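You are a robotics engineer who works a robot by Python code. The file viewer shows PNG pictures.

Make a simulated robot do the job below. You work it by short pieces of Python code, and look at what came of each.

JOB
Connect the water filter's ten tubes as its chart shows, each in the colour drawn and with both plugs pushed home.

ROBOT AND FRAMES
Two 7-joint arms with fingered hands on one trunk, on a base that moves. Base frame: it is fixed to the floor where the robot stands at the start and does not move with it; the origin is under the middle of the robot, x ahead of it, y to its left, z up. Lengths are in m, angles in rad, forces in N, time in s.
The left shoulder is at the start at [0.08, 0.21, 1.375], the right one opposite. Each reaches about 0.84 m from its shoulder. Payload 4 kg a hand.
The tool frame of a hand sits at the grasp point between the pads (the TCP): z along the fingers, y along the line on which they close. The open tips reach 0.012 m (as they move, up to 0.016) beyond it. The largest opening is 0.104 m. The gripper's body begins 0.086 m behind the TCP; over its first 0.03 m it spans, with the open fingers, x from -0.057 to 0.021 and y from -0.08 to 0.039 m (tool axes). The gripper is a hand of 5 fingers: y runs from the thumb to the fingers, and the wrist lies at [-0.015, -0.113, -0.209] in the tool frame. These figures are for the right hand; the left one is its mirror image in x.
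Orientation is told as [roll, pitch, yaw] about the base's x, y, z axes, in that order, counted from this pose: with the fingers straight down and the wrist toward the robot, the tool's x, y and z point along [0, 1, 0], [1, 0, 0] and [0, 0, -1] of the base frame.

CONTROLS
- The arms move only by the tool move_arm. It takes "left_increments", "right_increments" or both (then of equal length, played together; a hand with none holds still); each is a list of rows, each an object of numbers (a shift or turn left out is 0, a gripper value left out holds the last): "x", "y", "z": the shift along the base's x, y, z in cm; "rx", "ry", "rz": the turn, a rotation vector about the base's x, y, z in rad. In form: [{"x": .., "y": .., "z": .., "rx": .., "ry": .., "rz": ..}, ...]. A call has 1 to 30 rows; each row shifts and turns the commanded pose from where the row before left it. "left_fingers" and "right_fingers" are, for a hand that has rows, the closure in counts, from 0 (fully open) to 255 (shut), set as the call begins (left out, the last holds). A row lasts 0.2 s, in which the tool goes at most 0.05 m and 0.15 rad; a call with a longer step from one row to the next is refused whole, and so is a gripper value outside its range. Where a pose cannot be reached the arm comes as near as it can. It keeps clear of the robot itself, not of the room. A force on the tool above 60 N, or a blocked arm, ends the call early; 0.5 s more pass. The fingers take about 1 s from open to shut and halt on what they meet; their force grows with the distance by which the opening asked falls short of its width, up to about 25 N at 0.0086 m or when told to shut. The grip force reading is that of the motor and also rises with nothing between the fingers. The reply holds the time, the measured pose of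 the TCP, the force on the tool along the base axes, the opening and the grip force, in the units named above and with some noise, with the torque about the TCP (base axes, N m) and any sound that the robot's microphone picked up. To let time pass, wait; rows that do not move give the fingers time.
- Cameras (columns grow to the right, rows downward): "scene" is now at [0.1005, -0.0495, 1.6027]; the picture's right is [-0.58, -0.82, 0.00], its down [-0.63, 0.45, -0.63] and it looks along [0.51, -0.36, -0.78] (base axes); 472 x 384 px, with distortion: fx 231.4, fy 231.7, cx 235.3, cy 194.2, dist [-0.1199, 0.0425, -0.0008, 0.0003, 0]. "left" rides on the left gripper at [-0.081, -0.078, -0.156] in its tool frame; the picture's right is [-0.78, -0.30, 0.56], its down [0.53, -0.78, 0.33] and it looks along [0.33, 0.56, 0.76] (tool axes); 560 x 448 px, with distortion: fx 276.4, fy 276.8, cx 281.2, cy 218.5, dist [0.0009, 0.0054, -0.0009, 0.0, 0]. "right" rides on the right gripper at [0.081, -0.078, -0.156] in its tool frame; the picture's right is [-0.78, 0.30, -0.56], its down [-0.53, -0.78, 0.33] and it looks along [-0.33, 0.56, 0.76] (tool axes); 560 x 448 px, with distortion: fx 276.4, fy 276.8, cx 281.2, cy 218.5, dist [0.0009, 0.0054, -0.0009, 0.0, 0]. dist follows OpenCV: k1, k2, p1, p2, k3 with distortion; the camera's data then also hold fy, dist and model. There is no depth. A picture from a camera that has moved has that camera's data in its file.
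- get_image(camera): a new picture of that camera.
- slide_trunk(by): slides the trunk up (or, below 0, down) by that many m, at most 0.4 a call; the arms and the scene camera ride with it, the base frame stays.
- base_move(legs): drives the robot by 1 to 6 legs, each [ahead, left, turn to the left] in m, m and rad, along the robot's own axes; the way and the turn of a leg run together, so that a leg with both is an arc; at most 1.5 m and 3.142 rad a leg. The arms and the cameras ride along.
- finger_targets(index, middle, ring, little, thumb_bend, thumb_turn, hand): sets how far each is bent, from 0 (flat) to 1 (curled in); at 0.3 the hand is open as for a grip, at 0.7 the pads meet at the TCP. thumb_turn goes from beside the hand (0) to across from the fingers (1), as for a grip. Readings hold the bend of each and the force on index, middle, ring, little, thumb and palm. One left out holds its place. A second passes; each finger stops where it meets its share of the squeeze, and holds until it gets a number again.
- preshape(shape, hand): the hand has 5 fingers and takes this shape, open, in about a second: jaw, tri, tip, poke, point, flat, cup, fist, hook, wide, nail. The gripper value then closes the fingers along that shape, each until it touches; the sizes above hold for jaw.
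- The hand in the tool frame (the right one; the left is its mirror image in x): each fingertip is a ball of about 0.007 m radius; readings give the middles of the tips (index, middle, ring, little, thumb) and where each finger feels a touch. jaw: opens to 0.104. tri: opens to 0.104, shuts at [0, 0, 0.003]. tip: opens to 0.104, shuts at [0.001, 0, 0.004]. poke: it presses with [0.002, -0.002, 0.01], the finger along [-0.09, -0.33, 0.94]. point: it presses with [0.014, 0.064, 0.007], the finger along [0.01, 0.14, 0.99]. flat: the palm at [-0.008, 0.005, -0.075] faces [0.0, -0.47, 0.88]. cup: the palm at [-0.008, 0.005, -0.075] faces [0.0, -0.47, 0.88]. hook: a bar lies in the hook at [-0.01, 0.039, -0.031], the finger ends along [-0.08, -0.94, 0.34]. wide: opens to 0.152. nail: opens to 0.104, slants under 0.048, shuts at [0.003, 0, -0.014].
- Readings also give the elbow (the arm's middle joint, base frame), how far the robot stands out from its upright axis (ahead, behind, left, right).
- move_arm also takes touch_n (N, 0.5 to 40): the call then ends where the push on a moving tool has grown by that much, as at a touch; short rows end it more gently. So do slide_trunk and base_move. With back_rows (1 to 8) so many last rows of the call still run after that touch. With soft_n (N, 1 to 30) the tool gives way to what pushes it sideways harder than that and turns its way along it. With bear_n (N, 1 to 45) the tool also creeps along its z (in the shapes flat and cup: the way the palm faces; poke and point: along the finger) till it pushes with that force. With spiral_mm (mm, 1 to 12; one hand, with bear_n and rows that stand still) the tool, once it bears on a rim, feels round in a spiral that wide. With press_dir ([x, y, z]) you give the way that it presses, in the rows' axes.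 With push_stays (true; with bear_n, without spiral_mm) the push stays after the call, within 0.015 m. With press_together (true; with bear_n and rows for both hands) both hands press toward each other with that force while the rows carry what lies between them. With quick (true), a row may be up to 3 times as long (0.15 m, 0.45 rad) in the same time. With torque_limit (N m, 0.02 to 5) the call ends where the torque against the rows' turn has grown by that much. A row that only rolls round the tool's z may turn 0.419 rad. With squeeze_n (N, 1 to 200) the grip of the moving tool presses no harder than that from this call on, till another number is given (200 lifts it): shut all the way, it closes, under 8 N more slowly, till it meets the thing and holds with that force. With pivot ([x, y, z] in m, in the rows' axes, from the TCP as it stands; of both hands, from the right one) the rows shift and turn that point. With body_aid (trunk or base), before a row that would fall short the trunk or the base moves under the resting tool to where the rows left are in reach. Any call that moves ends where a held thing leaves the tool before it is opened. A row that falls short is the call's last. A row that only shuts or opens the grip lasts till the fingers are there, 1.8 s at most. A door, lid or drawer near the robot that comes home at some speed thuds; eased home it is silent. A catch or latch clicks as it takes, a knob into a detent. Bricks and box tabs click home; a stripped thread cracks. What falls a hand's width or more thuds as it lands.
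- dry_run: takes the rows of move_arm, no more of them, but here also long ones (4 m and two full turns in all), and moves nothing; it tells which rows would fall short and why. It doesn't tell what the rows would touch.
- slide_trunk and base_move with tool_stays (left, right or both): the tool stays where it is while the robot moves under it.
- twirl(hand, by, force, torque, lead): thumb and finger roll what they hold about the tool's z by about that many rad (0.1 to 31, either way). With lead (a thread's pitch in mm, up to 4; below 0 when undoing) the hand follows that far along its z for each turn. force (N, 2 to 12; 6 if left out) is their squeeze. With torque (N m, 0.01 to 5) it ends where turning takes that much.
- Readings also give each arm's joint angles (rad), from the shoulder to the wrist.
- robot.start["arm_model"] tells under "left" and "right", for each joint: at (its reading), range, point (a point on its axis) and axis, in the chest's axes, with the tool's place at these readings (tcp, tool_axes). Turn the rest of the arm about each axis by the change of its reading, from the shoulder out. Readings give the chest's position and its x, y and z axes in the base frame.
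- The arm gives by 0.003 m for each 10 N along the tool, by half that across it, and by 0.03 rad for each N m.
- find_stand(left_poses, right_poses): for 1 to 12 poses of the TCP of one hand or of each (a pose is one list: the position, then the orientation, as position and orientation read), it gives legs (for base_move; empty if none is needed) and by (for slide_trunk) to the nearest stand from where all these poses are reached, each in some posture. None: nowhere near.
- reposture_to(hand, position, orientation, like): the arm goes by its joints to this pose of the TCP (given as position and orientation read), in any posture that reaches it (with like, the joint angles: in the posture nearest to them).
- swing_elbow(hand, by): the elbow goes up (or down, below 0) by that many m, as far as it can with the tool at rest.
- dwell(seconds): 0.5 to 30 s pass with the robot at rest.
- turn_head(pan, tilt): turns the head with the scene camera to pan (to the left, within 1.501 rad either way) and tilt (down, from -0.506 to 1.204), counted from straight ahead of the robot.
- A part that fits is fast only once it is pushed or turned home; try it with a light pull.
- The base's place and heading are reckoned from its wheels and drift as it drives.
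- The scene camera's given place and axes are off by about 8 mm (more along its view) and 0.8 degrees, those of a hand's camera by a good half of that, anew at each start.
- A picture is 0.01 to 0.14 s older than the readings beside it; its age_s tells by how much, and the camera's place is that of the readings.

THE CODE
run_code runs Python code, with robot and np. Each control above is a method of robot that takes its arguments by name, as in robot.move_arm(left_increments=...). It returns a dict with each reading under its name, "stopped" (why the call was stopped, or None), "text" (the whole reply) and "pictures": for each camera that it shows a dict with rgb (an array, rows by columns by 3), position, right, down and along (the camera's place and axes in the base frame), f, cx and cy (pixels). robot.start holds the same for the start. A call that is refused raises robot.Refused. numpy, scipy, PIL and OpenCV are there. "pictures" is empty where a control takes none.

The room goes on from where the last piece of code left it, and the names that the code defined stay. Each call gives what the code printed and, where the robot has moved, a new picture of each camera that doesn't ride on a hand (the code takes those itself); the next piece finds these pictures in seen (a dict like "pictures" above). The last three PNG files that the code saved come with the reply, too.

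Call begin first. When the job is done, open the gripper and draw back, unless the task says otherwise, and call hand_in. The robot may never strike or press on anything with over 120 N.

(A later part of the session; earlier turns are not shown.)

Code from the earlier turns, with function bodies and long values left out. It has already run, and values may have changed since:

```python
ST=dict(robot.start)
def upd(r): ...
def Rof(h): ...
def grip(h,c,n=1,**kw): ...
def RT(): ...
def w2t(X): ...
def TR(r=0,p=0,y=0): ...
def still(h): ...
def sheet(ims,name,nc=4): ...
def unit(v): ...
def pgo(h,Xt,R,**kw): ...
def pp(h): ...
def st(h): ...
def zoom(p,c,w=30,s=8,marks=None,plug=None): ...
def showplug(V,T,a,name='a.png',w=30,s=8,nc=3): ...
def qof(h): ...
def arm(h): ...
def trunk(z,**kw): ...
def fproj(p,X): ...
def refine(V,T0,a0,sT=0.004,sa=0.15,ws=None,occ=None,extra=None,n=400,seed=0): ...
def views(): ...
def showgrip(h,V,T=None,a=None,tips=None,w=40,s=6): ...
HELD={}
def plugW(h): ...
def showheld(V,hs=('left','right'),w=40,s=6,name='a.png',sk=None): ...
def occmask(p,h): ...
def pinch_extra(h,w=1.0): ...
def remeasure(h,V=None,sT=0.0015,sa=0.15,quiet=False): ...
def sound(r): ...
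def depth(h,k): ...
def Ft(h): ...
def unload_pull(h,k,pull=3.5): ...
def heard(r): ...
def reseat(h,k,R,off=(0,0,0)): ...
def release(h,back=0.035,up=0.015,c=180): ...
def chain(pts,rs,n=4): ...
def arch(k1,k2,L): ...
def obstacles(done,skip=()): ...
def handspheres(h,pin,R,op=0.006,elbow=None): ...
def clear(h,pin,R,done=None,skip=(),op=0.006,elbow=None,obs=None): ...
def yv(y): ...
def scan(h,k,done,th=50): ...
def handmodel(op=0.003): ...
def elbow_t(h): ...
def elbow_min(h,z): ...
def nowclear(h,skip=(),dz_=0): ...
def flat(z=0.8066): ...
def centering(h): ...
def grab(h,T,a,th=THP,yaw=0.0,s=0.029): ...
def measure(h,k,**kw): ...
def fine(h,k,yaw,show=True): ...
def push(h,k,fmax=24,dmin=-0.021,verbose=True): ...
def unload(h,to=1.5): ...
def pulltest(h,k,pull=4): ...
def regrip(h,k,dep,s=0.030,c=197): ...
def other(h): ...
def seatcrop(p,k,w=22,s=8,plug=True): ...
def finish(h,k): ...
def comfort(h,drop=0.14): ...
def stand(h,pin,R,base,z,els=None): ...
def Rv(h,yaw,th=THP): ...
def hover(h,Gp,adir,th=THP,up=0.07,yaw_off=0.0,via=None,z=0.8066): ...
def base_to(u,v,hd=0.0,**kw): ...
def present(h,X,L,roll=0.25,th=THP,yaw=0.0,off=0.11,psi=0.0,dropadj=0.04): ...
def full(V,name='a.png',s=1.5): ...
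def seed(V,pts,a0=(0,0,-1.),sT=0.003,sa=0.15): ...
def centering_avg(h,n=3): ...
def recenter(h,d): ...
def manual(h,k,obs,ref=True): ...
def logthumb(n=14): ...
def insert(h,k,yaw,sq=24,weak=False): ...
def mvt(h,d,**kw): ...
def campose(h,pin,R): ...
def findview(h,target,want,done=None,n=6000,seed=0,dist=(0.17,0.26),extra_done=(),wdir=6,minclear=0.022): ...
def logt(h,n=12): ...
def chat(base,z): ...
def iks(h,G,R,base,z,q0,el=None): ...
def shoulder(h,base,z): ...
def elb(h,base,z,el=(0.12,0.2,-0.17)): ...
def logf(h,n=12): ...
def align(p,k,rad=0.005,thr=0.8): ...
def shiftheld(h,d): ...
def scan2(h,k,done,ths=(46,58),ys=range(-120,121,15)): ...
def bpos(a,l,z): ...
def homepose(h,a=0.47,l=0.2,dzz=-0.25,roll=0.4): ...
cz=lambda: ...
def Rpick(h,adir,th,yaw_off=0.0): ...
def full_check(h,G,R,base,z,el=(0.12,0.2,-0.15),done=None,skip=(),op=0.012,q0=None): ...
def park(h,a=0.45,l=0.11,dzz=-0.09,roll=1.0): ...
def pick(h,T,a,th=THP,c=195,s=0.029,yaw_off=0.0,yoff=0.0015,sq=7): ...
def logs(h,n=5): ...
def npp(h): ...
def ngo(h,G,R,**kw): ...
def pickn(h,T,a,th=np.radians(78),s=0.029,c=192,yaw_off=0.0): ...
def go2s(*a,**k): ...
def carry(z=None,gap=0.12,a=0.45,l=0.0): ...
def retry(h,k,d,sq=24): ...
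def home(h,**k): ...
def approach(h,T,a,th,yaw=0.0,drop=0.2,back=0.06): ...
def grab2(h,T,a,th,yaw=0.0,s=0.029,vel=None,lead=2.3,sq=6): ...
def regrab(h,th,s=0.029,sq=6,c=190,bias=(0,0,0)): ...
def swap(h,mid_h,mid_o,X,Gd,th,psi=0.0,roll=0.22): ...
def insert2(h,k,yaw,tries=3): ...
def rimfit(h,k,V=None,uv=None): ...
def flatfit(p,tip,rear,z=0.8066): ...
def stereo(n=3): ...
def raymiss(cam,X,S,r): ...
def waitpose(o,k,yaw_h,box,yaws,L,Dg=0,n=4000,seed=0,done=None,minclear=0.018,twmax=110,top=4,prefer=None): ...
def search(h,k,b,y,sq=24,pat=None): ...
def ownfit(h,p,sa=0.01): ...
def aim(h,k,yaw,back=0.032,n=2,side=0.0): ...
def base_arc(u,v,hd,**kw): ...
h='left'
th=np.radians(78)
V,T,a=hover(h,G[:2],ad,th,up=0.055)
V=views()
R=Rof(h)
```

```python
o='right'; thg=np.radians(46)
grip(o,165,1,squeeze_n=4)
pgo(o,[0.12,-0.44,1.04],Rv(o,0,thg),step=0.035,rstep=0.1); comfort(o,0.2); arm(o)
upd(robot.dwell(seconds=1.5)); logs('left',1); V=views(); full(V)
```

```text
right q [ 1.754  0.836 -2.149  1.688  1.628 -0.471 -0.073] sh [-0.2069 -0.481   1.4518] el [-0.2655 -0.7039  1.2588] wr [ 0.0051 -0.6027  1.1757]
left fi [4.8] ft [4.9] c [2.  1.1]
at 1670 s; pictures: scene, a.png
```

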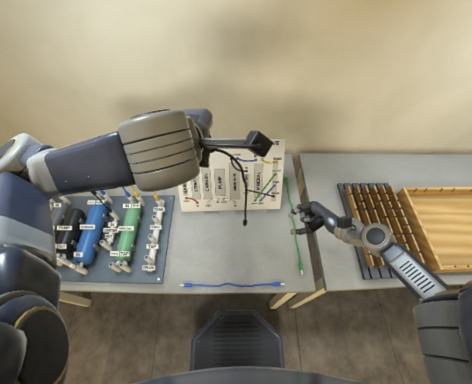

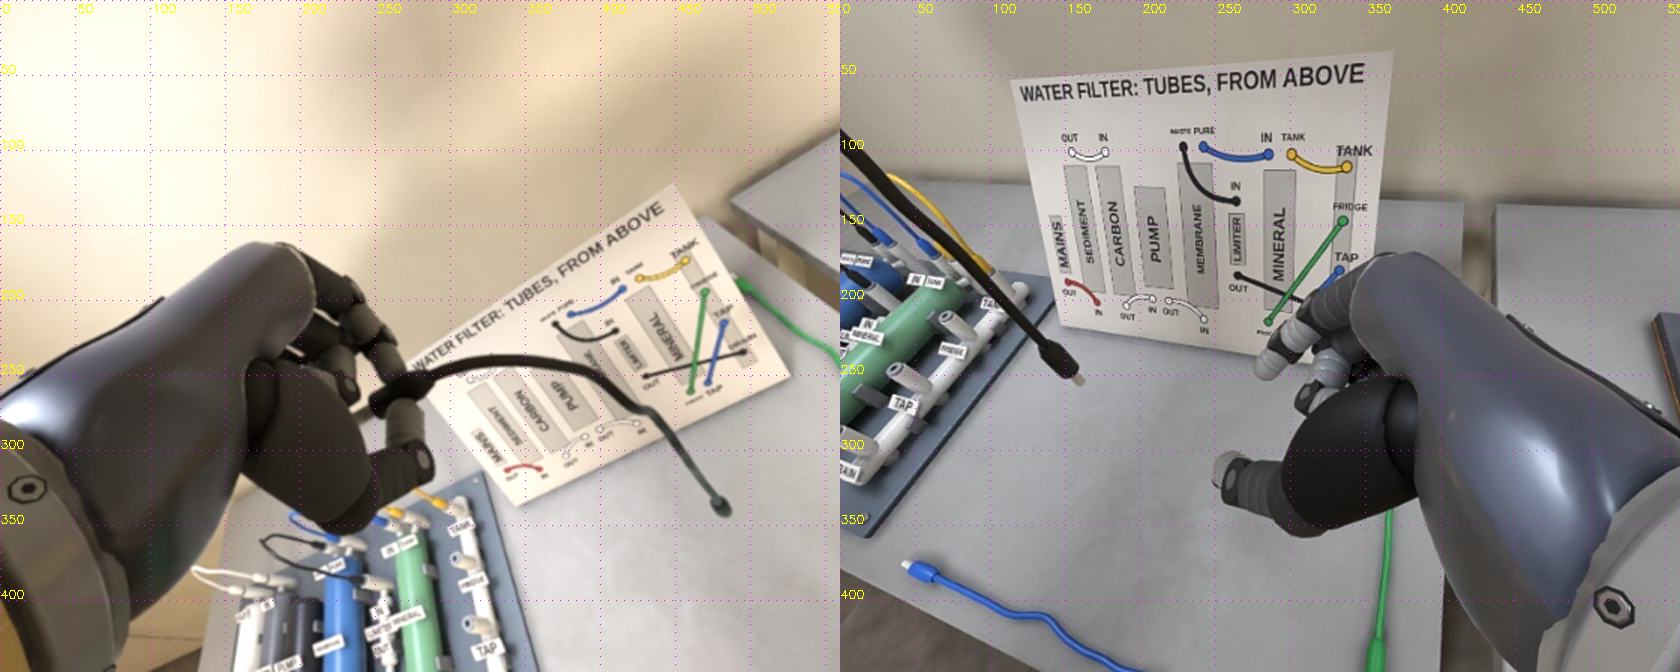

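```python
T,a=seed(V,{0:(481,338),1:(147,239)})
T1=T.copy(); t1=ST['time_s']
V,T,a=approach(o,T,a,thg); print(w2t(T),a@RT(),'vel',(T-T1)@RT()/(ST['time_s']-t1)*1000); logs('left',1)
```

```text
[ 0.1408 -0.2998  1.0111] [0.0004 0.0004]
refine [ 0.1406 -0.2991  0.9841] [ 0.0013  0.0273 -0.9996] [np.float64(0.61), np.float64(0.67), np.float64(0.56)]
right q [ 1.513  0.73  -2.155  1.665  1.117 -0.332  0.466] sh [-0.2068 -0.4809  1.4519] el [-0.2116 -0.6897  1.2358] wr [ 0.0267 -0.5218  1.1624]
refine [ 0.1378 -0.3006  0.986 ] [ 0.0174  0.0452 -0.9988] [np.float64(0.6), np.float64(0.64), np.float64(0.55)]
[ 0.1378 -0.3006  0.986 ] [ 0.0174  0.0452 -0.9988] vel [-1.1873 -0.679   0.8491]
left fi [4.9] ft [5.] c [1.6 0.9]
at 1673 s; pictures: scene, a.png
```

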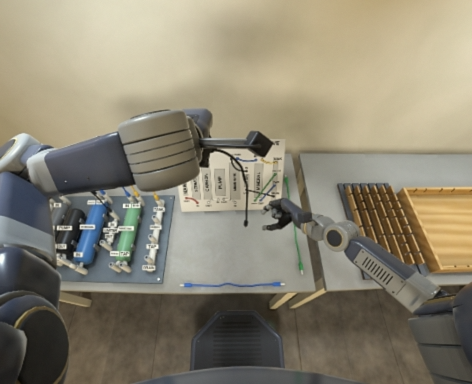

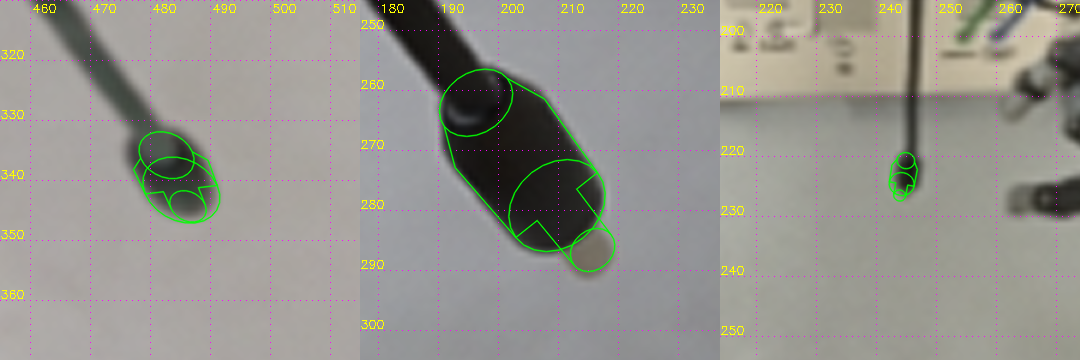

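```python
def track(T,a,n=3,hh='left'):
    L_=[]
    for i in range(n):
        still(hh); V=views(); T,a=refine(V,T,a,sT=0.003,sa=0.06,n=300); L_.append(np.r_[ST['time_s'],w2t(T)])
    L_=np.array(L_); vel=np.polyfit(L_[:,0],L_[:,1:],1)[0]; print('t',np.round(L_[:,0],1),'vel mm/s',np.round(vel*1000,2)); return V,T,a,vel
V,T,a,vel=track(T,a,4); logs('left',1); showplug(V,T,a,w=30,s=6)
```

```text
refine [ 0.1377 -0.3008  0.9861] [ 0.0171  0.0468 -0.9988] [np.float64(0.61), np.float64(0.64), np.float64(0.56)]
refine [ 0.1376 -0.3009  0.9862] [ 0.0171  0.0454 -0.9988] [np.float64(0.61), np.float64(0.64), np.float64(0.56)]
refine [ 0.1372 -0.3011  0.986 ] [-0.0034  0.0351 -0.9994] [np.float64(0.61), np.float64(0.65), np.float64(0.56)]
refine [ 0.1371 -0.3013  0.9861] [-0.0061  0.0293 -0.9996] [np.float64(0.61), np.float64(0.65), np.float64(0.56)]
t [1673.3 1673.6 1673.9 1674.2] vel mm/s [-0.73 -0.59 -0.13]
left fi [5.] ft [4.8] c [2.7 1.1]
at 1675 s; pictures: scene, a.png
```

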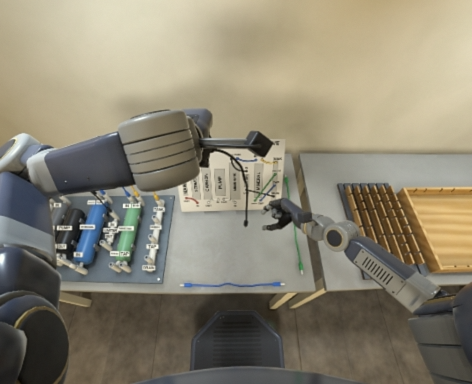

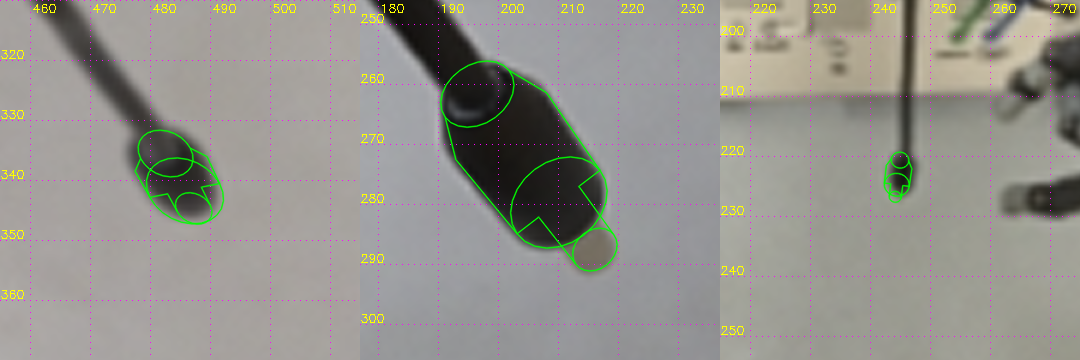

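```python
V=grab2('right',T,a,thg,yaw=0.0,vel=[-0.0005,-0.0004,0]); logs('left',1); st('right')
```

```text
refine [ 0.1387 -0.301   0.9867] [ 0.0464  0.0573 -0.9973] [np.float64(0.64), np.float64(0.63), np.float64(0.53)]
adj [0.0008 0.0003 0.0006] seen drift [0.6 0.1 0.2]
closed after 1.9 s
right fi [5.6 5.6 5.7 5.5 5.6] ft [5.7 5.6 5.6 5.6 5.6] c [ 1.1 -0.1]
left fi [5.] ft [5.1] c [ 0.  -0.4]
right pp [ 0.1367 -0.3038  1.0157] F [0.5, -0.6, 0.4] gap 0.0074 gf 5.7 ff [5.5, 0.0, 0.1, 0.0, 5.6, 0.0] tips [0.0001, 0.01, 0.0042] [-0.0004, -0.0135, 0.0032] [('right_touch', [[0.0012, 0.0054, 0.0037], None, None, None, [0.0006, -0.007, 0.0041]])]
at 1682 s; pictures: scene, a.png
```

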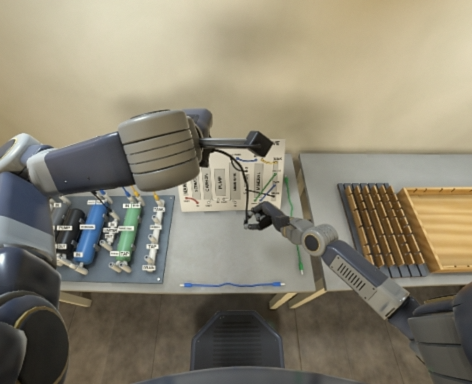

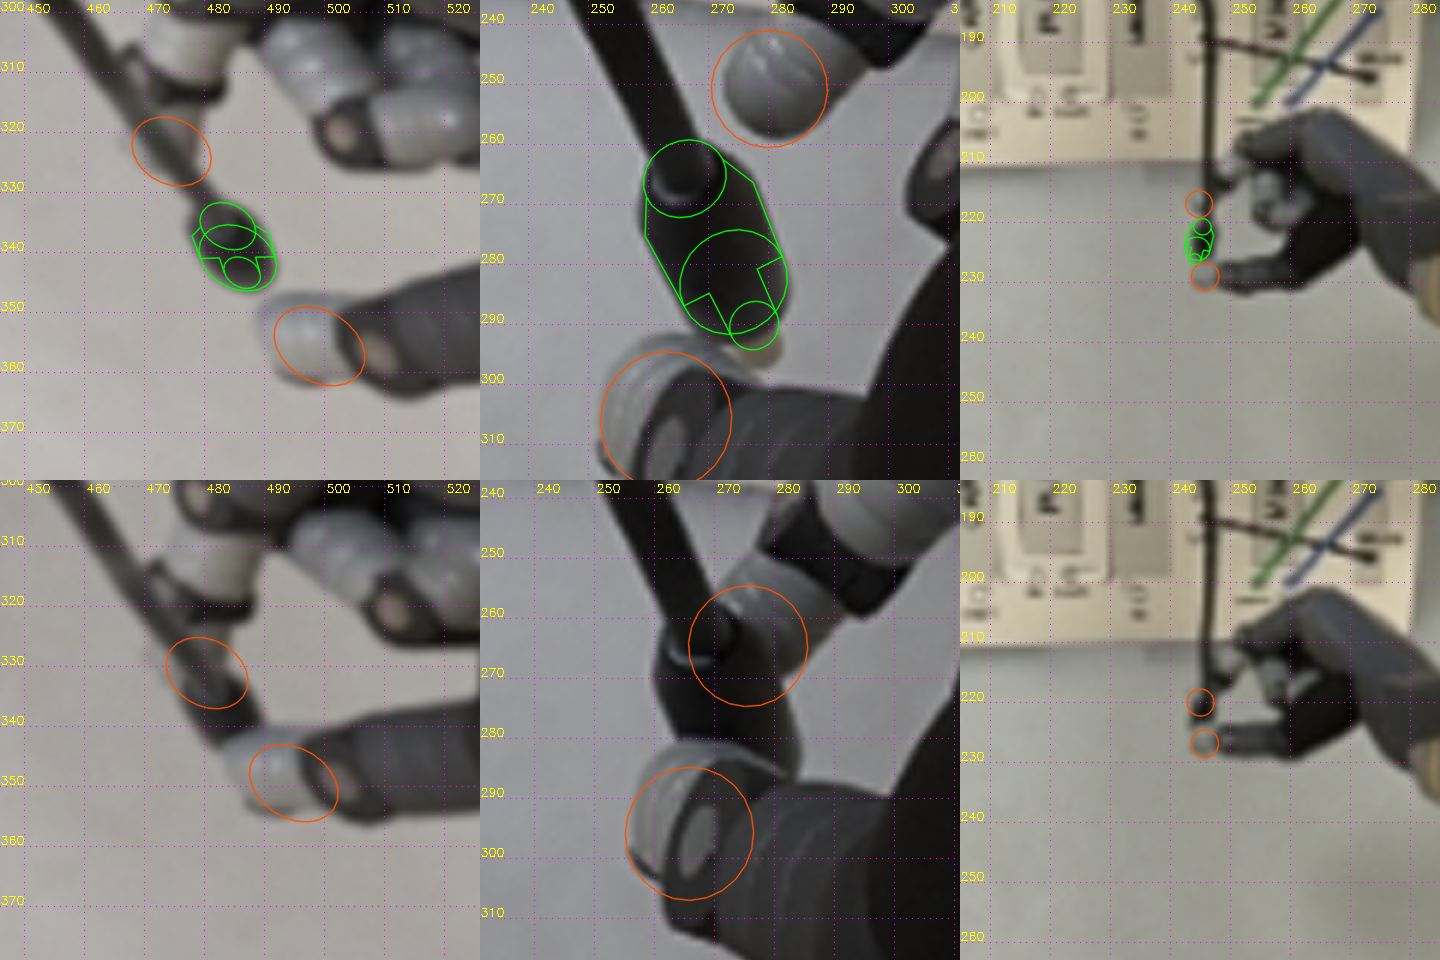

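```python
V=swap('right',[0.15,-0.38,1.19],[0.15,-0.13,1.26],[0.15,-0.36,1.33],[0.15,-0.22,1.06],thg); full(V)
```

```text
right q [ 0.463  1.831 -1.377  1.967  1.211 -1.778  1.363] sh [-0.2083 -0.4787  1.4541] el [ 0.0431 -0.6262  1.5276] wr [ 0.0332 -0.3261  1.5427]
left q [ 1.489  0.595 -2.037  1.756  0.853 -0.527  0.646] sh [-0.208  -0.0587  1.4535] el [-0.2113  0.1174  1.2098] wr [ 0.0356 -0.054   1.1986]
right fi [5.5 5.4] ft [5.5 5.5] c [ 0.3 -0.3]
right fi [5.6 5.7] ft [5.7 5.7] c [-0.3  1.2]
left q [ 1.47   0.874 -2.133  1.658  1.41  -0.3    0.295] sh [-0.2079 -0.0586  1.4531] el [-0.2007  0.1784  1.2684] wr [0.0355 0.0165 1.1766]
at 1698 s; pictures: scene, a.png
```

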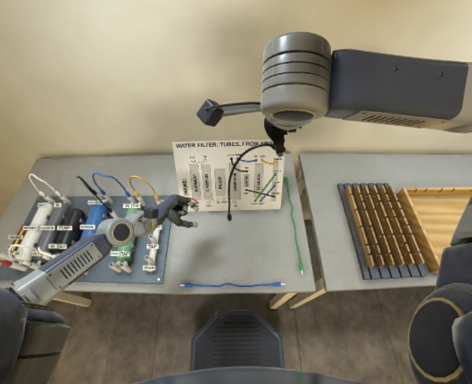

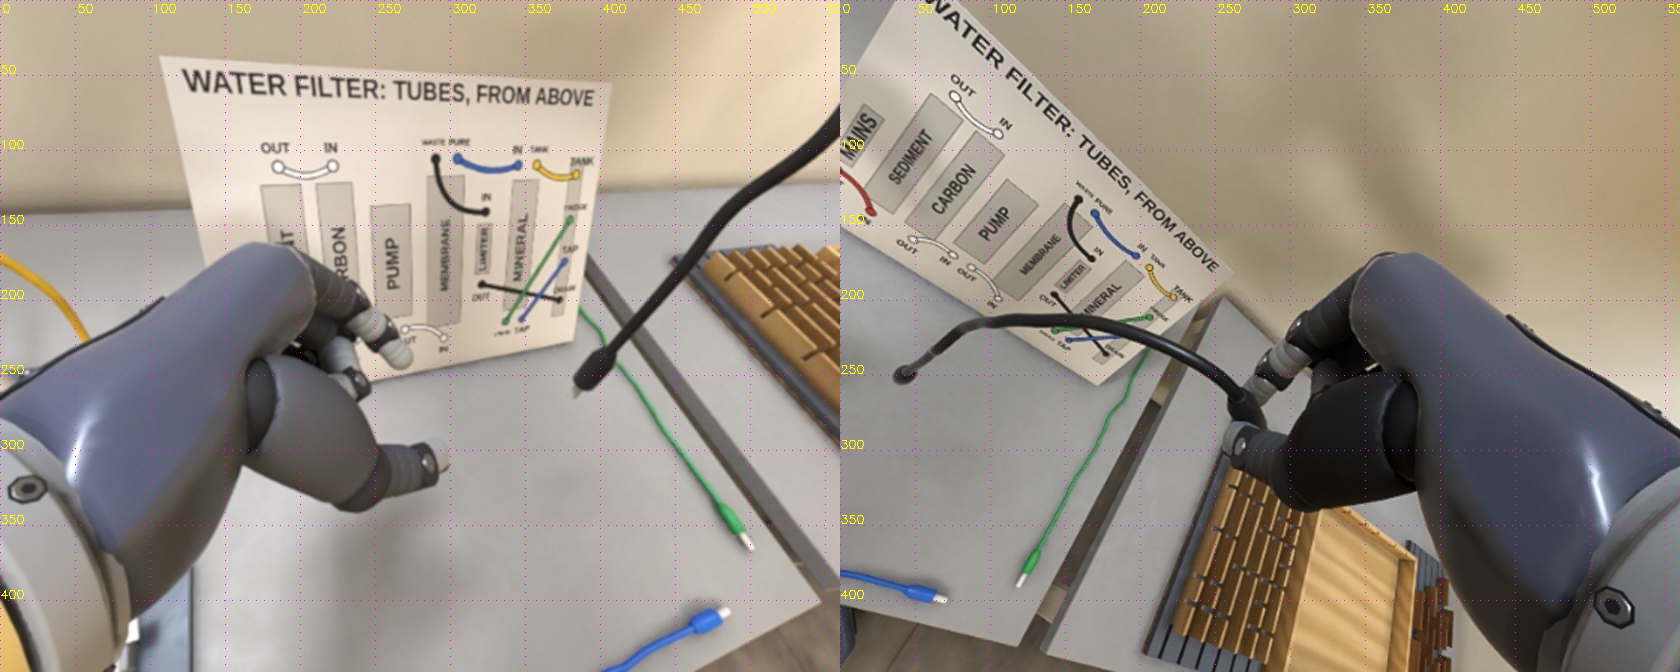

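```python
T,a=seed(V,{0:(393,247),1:(44,248)})
thl=np.radians(45); Dg=0.45
V,T,a=approach('left',T,a,thl,yaw=Dg,drop=0.22); V,T,a,vel=track(T,a,4,'right'); logs('right',1); showplug(V,T,a,w=30,s=6)
```

```text
[ 0.1488 -0.2534  1.0346] [0.0009 0.0009]
refine [ 0.1477 -0.2554  1.0101] [ 0.0341 -0.0722 -0.9968] [np.float64(0.6), np.float64(0.62), np.float64(0.6)]
left q [ 1.826  0.588 -2.569  1.941 -0.389 -0.642  1.902] sh [-0.2074 -0.0603  1.4534] el [-0.2632  0.1112  1.2128] wr [-0.0546 -0.1043  1.1919]
refine [ 0.148  -0.2537  1.0105] [ 0.0526 -0.0409 -0.9978] [np.float64(0.6), np.float64(0.65), np.float64(0.64)]
refine [ 0.1481 -0.2538  1.0106] [ 0.0541 -0.0415 -0.9977] [np.float64(0.6), np.float64(0.63), np.float64(0.64)]
refine [ 0.148  -0.2537  1.0108] [ 0.0536 -0.0413 -0.9977] [np.float64(0.6), np.float64(0.65), np.float64(0.64)]
refine [ 0.148  -0.2537  1.0108] [ 0.0534 -0.0406 -0.9977] [np.float64(0.6), np.float64(0.65), np.float64(0.64)]
refine [ 0.148  -0.2537  1.0107] [ 0.0532 -0.0411 -0.9977] [np.float64(0.6), np.float64(0.65), np.float64(0.64)]
t [1701.4 1701.7 1702.  1702.3] vel mm/s [-0.12  0.08  0.  ]
right fi [5.7] ft [5.7] c [0.1 1.1]
at 1703 s; pictures: scene, a.png
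```

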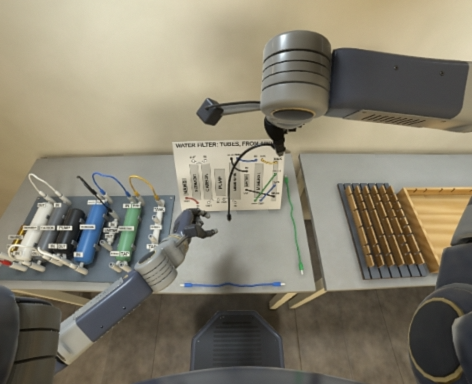

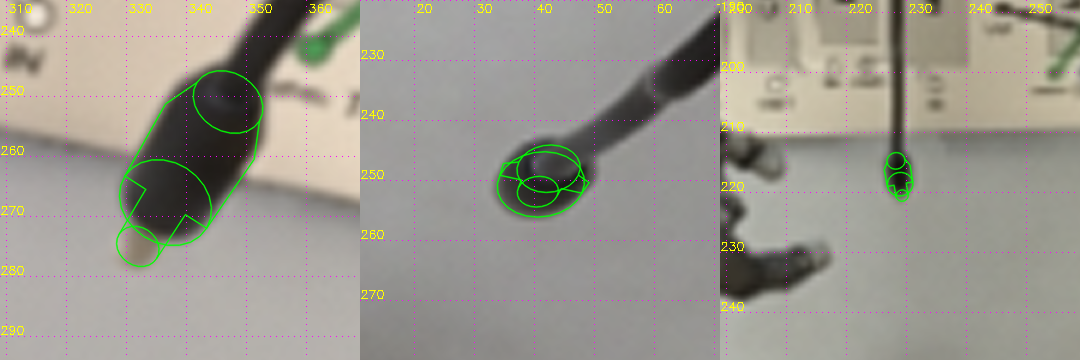

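```python
V=grab2('left',T,a,thl,yaw=Dg); logs('right',1); st('left')
```

```text
refine [ 0.1484 -0.2527  1.0081] [ 0.0542 -0.0295 -0.9981] [np.float64(0.58), np.float64(0.61), np.float64(0.59)]
adj [-0.0007  0.0003 -0.002 ] seen drift [ 0.1  0.3 -0.8]
closed after 2.2 s
left fi [5.7 5.7 5.8 5.7 5.8] ft [6. 6. 6. 6. 6.] c [-1.3  2. ]
right fi [5.7] ft [5.8] c [-0.3  1.9]
left pp [ 0.1467 -0.2516  1.0381] F [0.2, 0.4, 0.4] gap 0.0082 gf 6.1 ff [4.8, 0.1, 0.0, 0.1, 5.2, 0.1] tips [-0.0007, 0.0113, 0.0027] [-0.001, -0.0133, 0.0032] [('left_touch', [[-0.002, 0.0066, 0.0051], None, None, None, [-0.0013, -0.0072, 0.0023]])]
at 1712 s; pictures: scene, a.png
```

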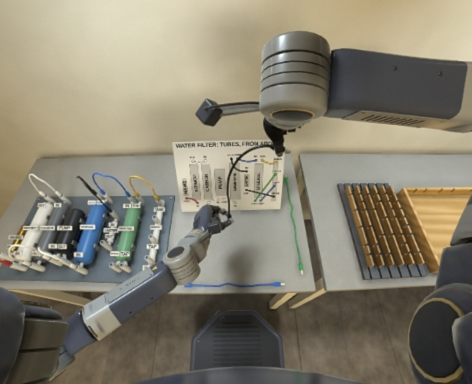

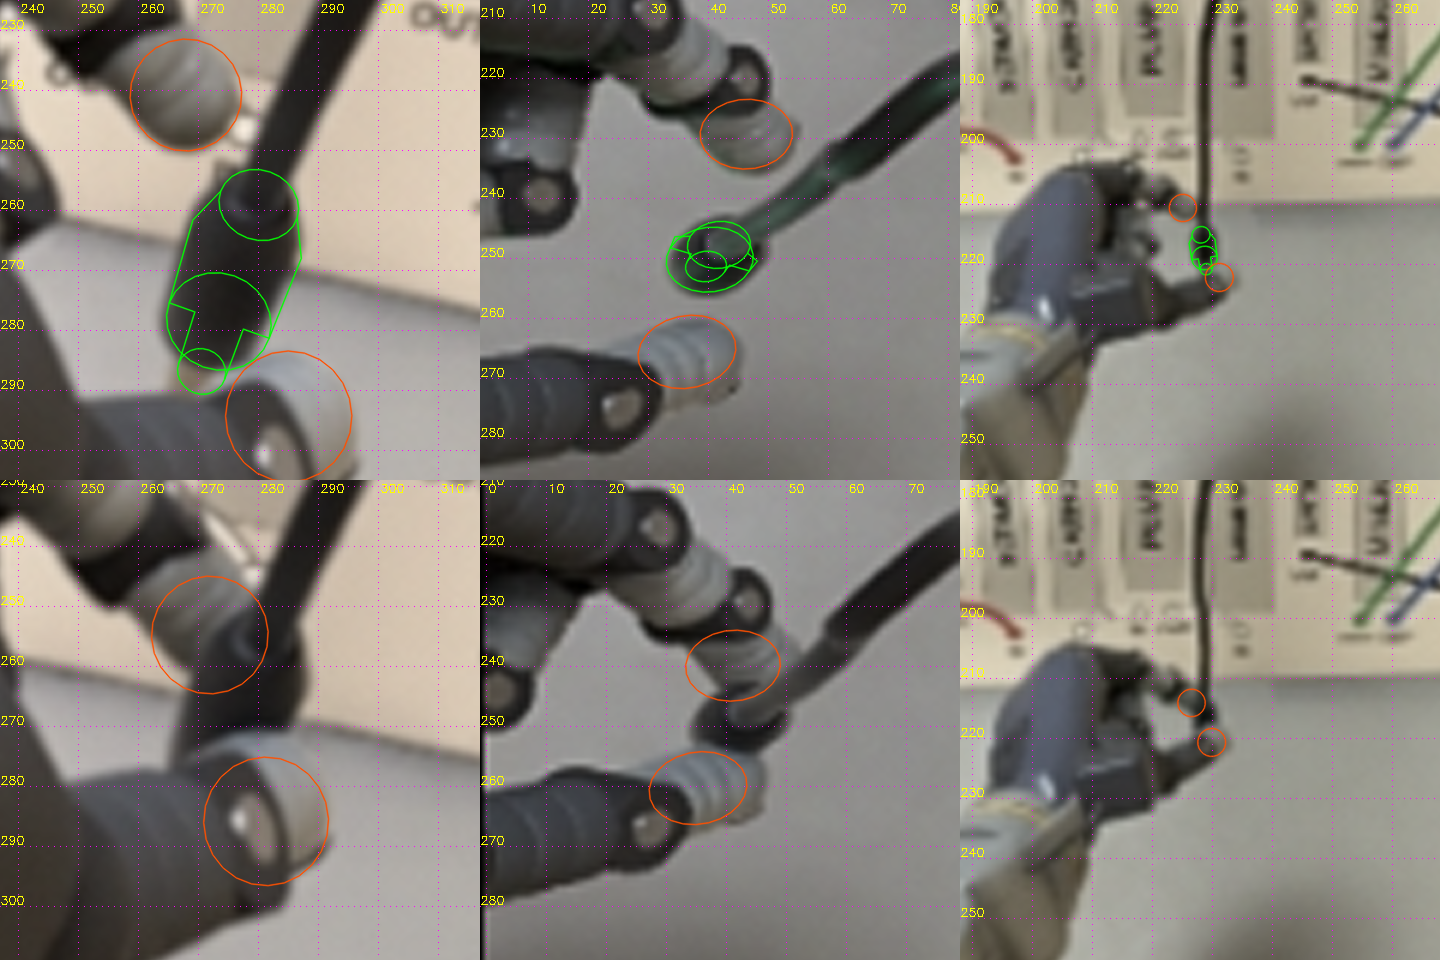

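```python
logs('left',6); logs('left',6); logs('right',3)
```

```text
left fi [4.8 4.8 4.8 4.8 4.7 4.8] ft [5.2 5.1 5.1 5.1 5.1 5.1] c [-1.4  2.4]
left fi [4.8 4.8 4.7 4.8 4.7 5.1] ft [5.2 5.1 5.1 5.1 5.1 5.4] c [-1.  2.]
right fi [6. 6. 6.] ft [5.9 5.9 6.1] c [-0.5  1.6]
at 1718 s; pictures: scene
```

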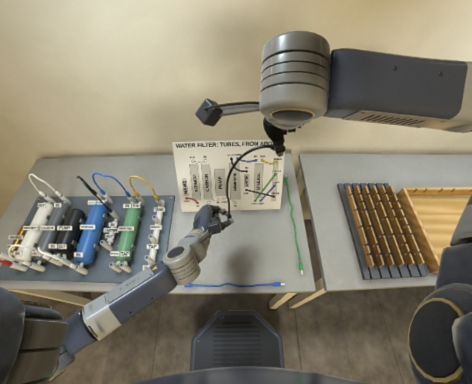

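```python
b=unit((Rof('left')[:,2]@RT())*[1,1,0]); print(b)
V=regrab('left',thl,bias=b*0.002); logs('left',5); logs('right',1)
```

```text
[ 0.4634 -0.8861 -0.    ]
refine [ 0.149  -0.2545  1.0033] [ 0.0797 -0.0242 -0.9965] [np.float64(0.38), np.float64(0.52), np.float64(0.56)]
adj [ 0.0023 -0.0033 -0.0058]
left fi [5.6 5.3 5.4 5.4 5.4] ft [5.5 5.5 5.6 5.6 5.5] c [ 2.2 -1.4]
left fi [5.5 5.3 5.4 5.4 5.4] ft [5.5 5.6 5.5 5.4 5. ] c [ 2.6 -1.4]
right fi [5.4] ft [5.3] c [ 0.5 -0.1]
at 1728 s; pictures: scene, a.png
```

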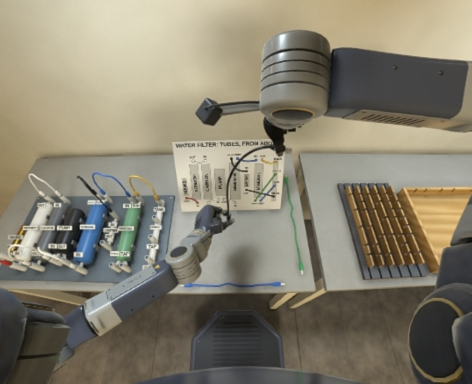

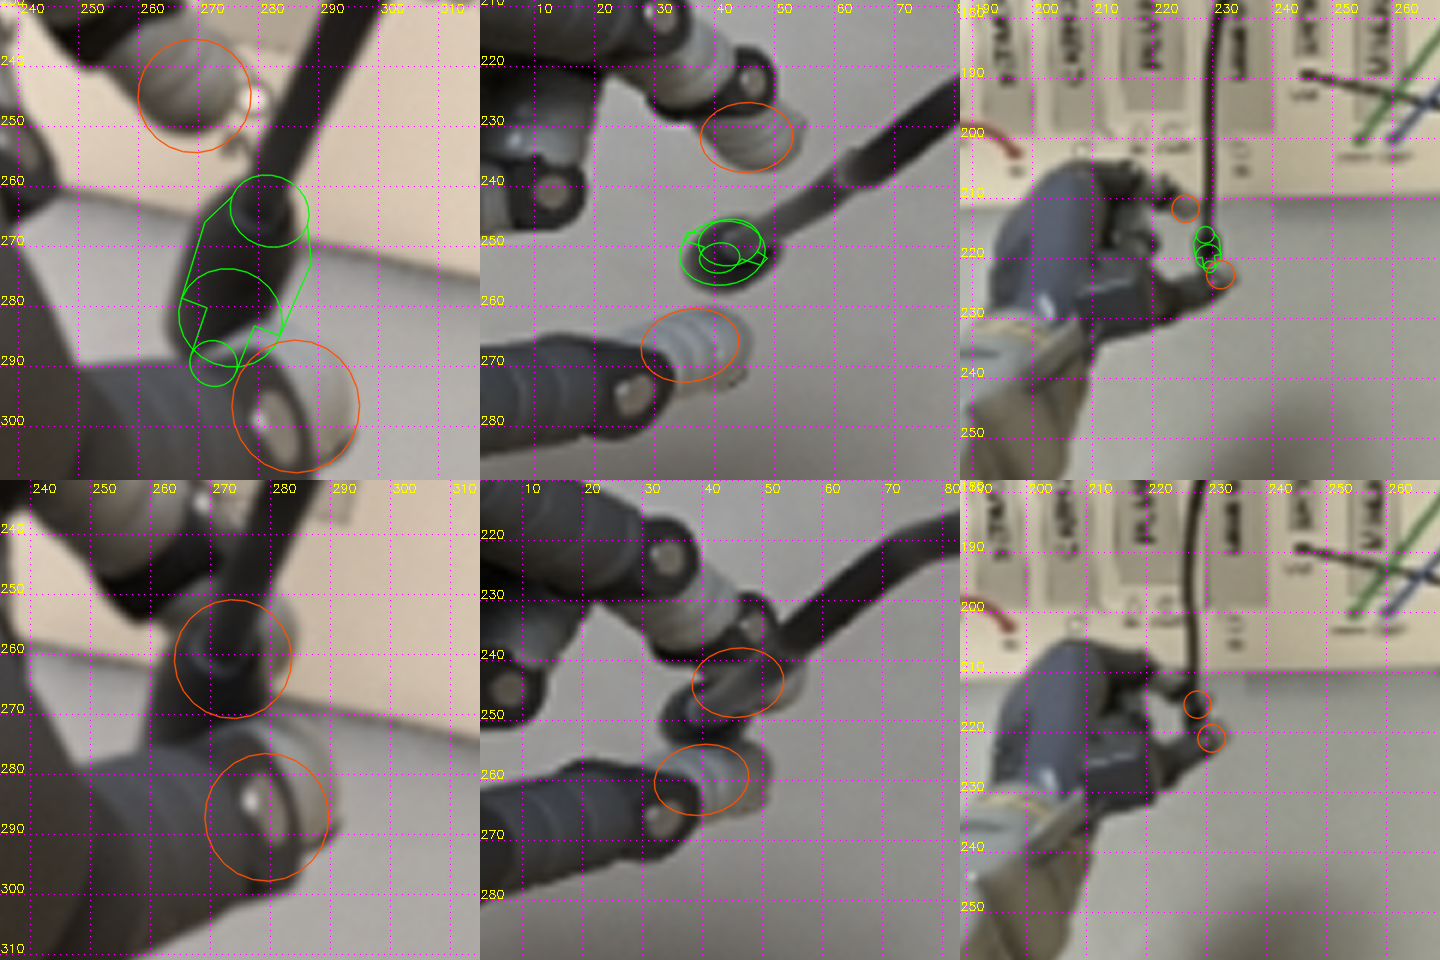

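```python
h='left'; R=Rof(h); print(pp(h))
grip(h,190,1,squeeze_n=4); pgo(h,[0.1477,-0.2530,1.0380],R,step=0.006); upd(robot.dwell(seconds=1.2))
V4=views(); ims=showgrip(h,V4)
grip(h,255,1,squeeze_n=4); grip(h,255,1,squeeze_n=6); logs(h,5); logs(h,5); V5=views(); ims+=showgrip(h,V5); sheet(ims,'a.png',3); st(h); logs('right',1)
```

```text
[ 0.1481 -0.2546  1.0308]
left fi [0.  0.1 0.  0.  0. ] ft [0. 0. 0. 0. 0.] c [ 0.6 -2.9]
left fi [0.  0.1 0.  0.1 0. ] ft [0.  0.1 0.  0.1 0. ] c [ 0.5 -2.9]
left pp [ 0.148  -0.2528  1.0389] F [-0.1, 0.4, -0.7] gap 0.0 gf 5.9 ff [0.0, 0.0, 0.0, 0.0, 0.0, 0.0] tips [-0.0024, 0.0035, 0.0036] [0.0016, -0.0076, 0.004] [('left_touch', [[0.0002, 0.0031, 0.0028], None, None, None, [-0.0005, -0.0078, 0.0017]])]
right fi [5.7] ft [5.7] c [1.  0.5]
at 1740 s; pictures: scene, a.png
```

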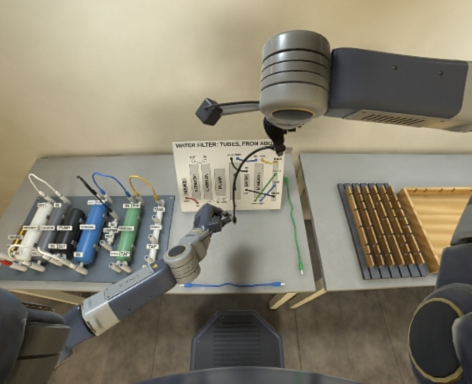

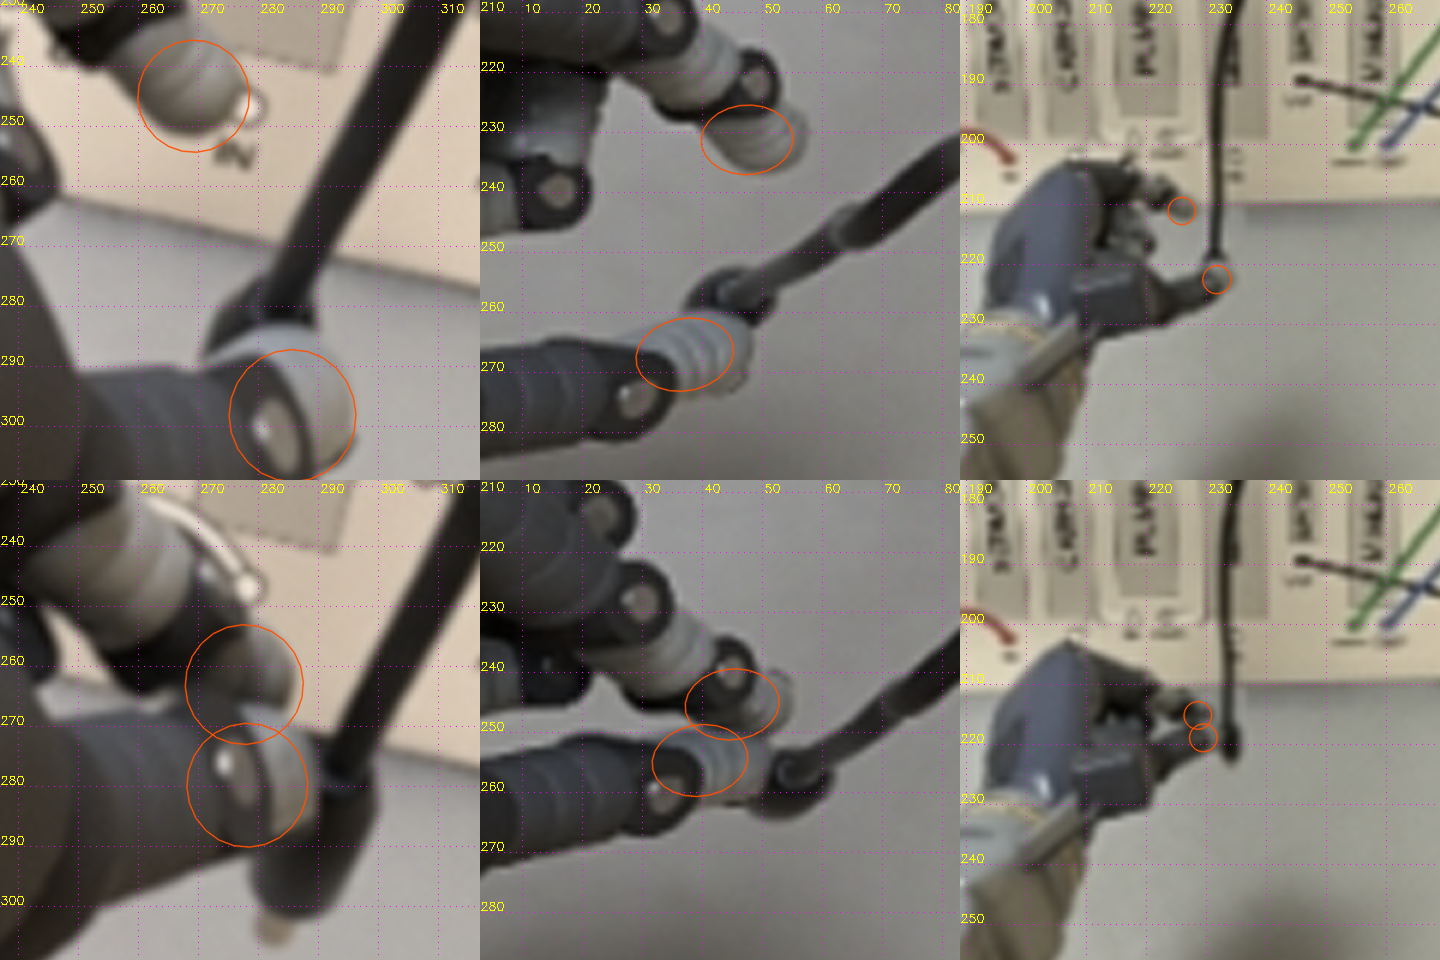

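```python
pgo(h,pp(h)-b*0.03,R,step=0.012); grip(h,165,1,squeeze_n=4); pgo(h,pp(h)-b*0.03,R,step=0.012); upd(robot.dwell(seconds=1.5)); logs('right',3)
V=views(); full(V)
print(HELD['right']); Tn,an=plugW('right'); sheet([zoom(p,fproj(p,(Tn-an*0.025)[None])[0],30,8,plug=(Tn,an)) for p in V[1:]],'b.png',2)
```

```text
right fi [5.8 5.8 5.8] ft [5.8 5.8 5.7] c [ 1.3 -0.4]
(array([-0.0197,  0.001 ,  0.0245]), array([-0.699 ,  0.049 ,  0.7135]))
at 1749 s; pictures: scene, a.png, b.png
```

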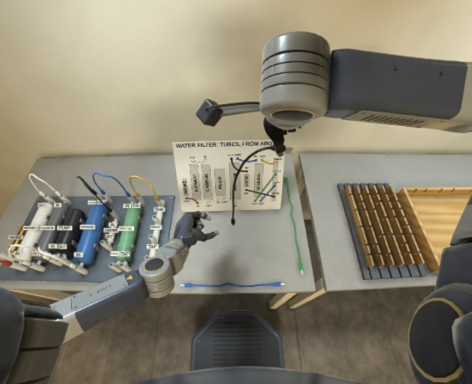

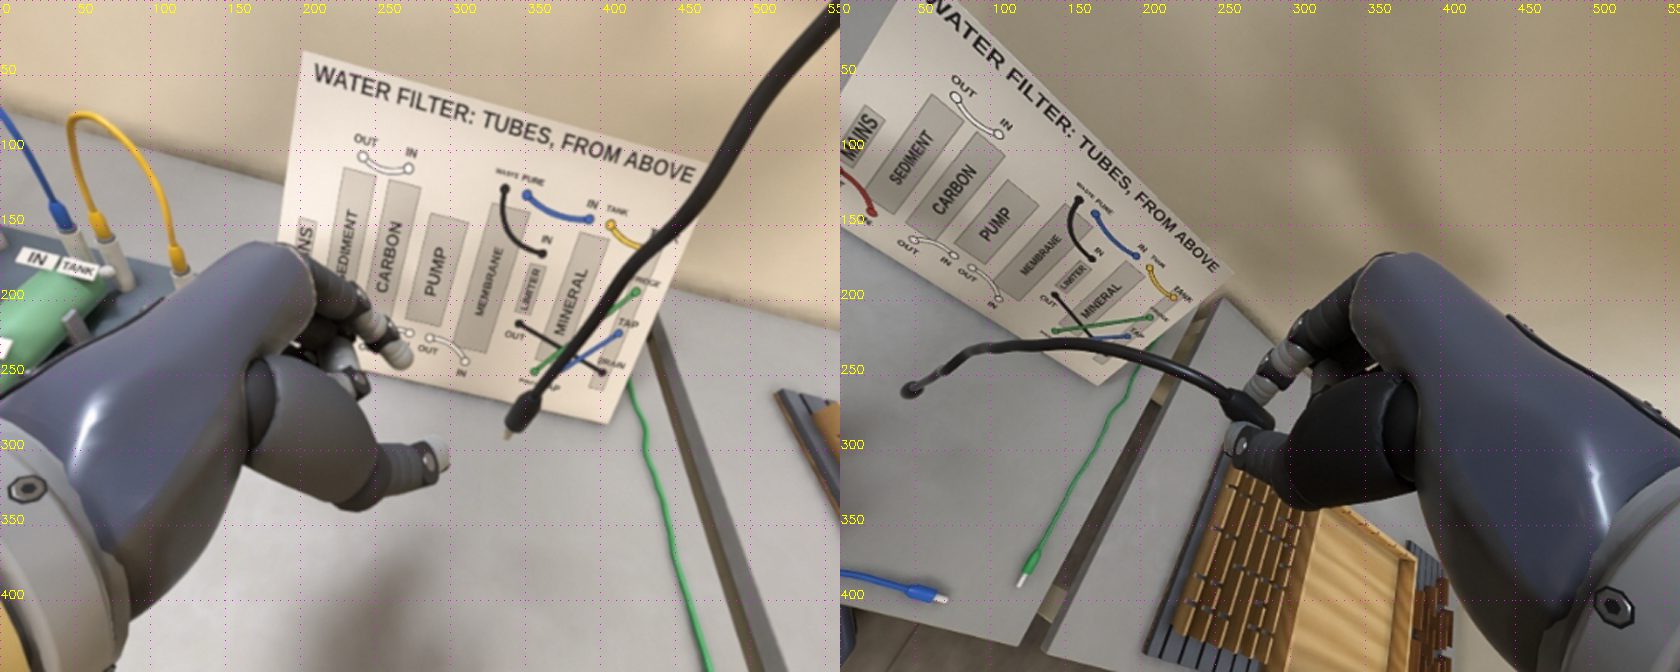

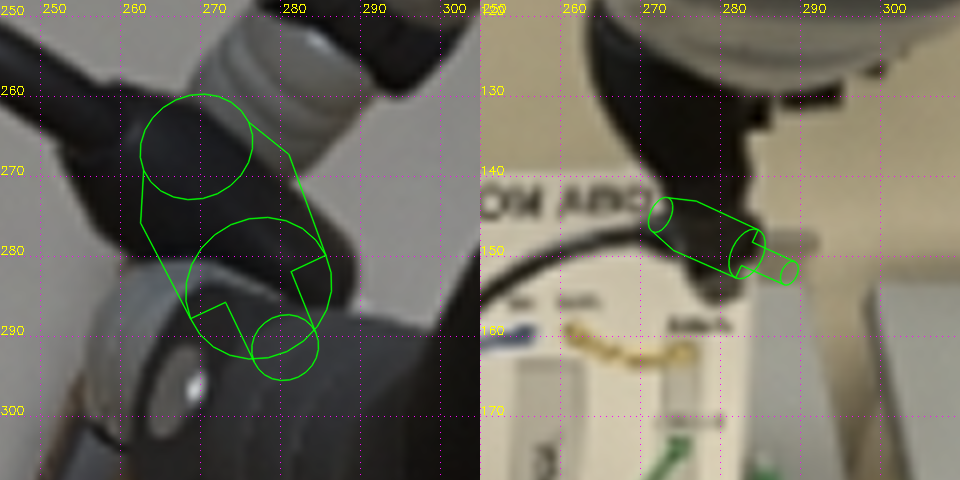

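```python
T,a=seed(V,{0:(349,276),1:(47,259)})
V,T,a,vel=track(T,a,4,'right'); showplug(V,T,a,w=30,s=6)
```

```text
[ 0.143  -0.2653  1.0158] [0.0007 0.0007]
refine [ 0.1447 -0.2661  0.9878] [ 0.0469 -0.0312 -0.9984] [np.float64(0.6), np.float64(0.64), np.float64(0.67)]
refine [ 0.1447 -0.2662  0.9877] [ 0.0477 -0.0363 -0.9982] [np.float64(0.6), np.float64(0.64), np.float64(0.67)]
refine [ 0.1447 -0.2662  0.9878] [ 0.0474 -0.0355 -0.9982] [np.float64(0.6), np.float64(0.64), np.float64(0.67)]
refine [ 0.1447 -0.2663  0.9877] [ 0.0487 -0.0385 -0.9981] [np.float64(0.61), np.float64(0.64), np.float64(0.66)]
refine [ 0.1447 -0.2662  0.9877] [ 0.0488 -0.0384 -0.9981] [np.float64(0.6), np.float64(0.65), np.float64(0.67)]
t [1748.8 1749.1 1749.4 1749.9] vel mm/s [-0.01 -0.   -0.01]
at 1750 s; pictures: scene, a.png
```

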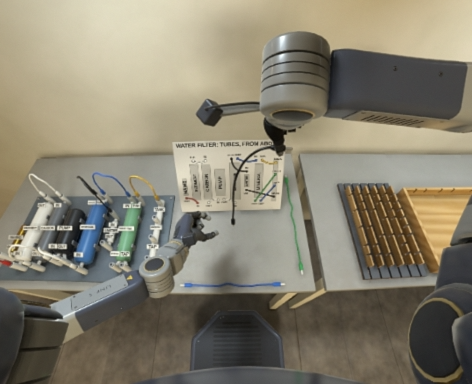

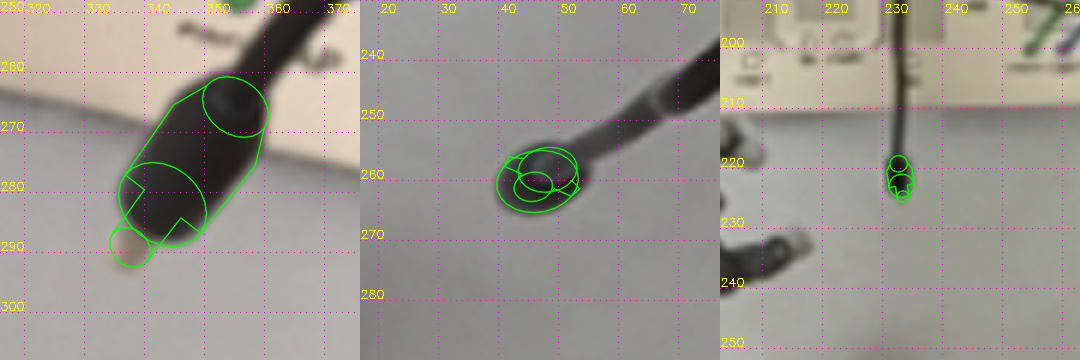

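```python
V=grab2('left',T,a,thl,yaw=Dg,vel=b*0.0011/2.3); logs('left',5); logs('right',1); st('left')
```

```text
refine [ 0.1468 -0.2649  0.989 ] [ 0.062  -0.0258 -0.9977] [np.float64(0.54), np.float64(0.57), np.float64(0.63)]
adj [ 0.0013  0.0007 -0.0001] seen drift [0.7 0.4 0.4]
closed after 2.0 s
left fi [2.5 2.3 0.9 2.2 2.1] ft [1.8 2.  0.7 1.7 1.4] c [  1.3 -36.2]
left fi [1.2 1.3 2.4 2.6 2. ] ft [1.  0.9 2.  2.  1.5] c [  1.7 -38.2]
right fi [5.9] ft [5.8] c [-0.4  0.8]
left pp [ 0.1478 -0.2648  1.0165] F [0.1, -0.1, 0.8] gap 0.0 gf 2.4 ff [1.8, 0.0, 0.0, 0.1, 1.6, 0.1] tips [-0.0018, 0.001, 0.003] [-0.0001, -0.0092, 0.0039] [('left_touch', [[-0.0011, 0.0012, -0.0152], None, None, None, [0.001, -0.0083, -0.0172]])]
at 1762 s; pictures: scene, a.png
```

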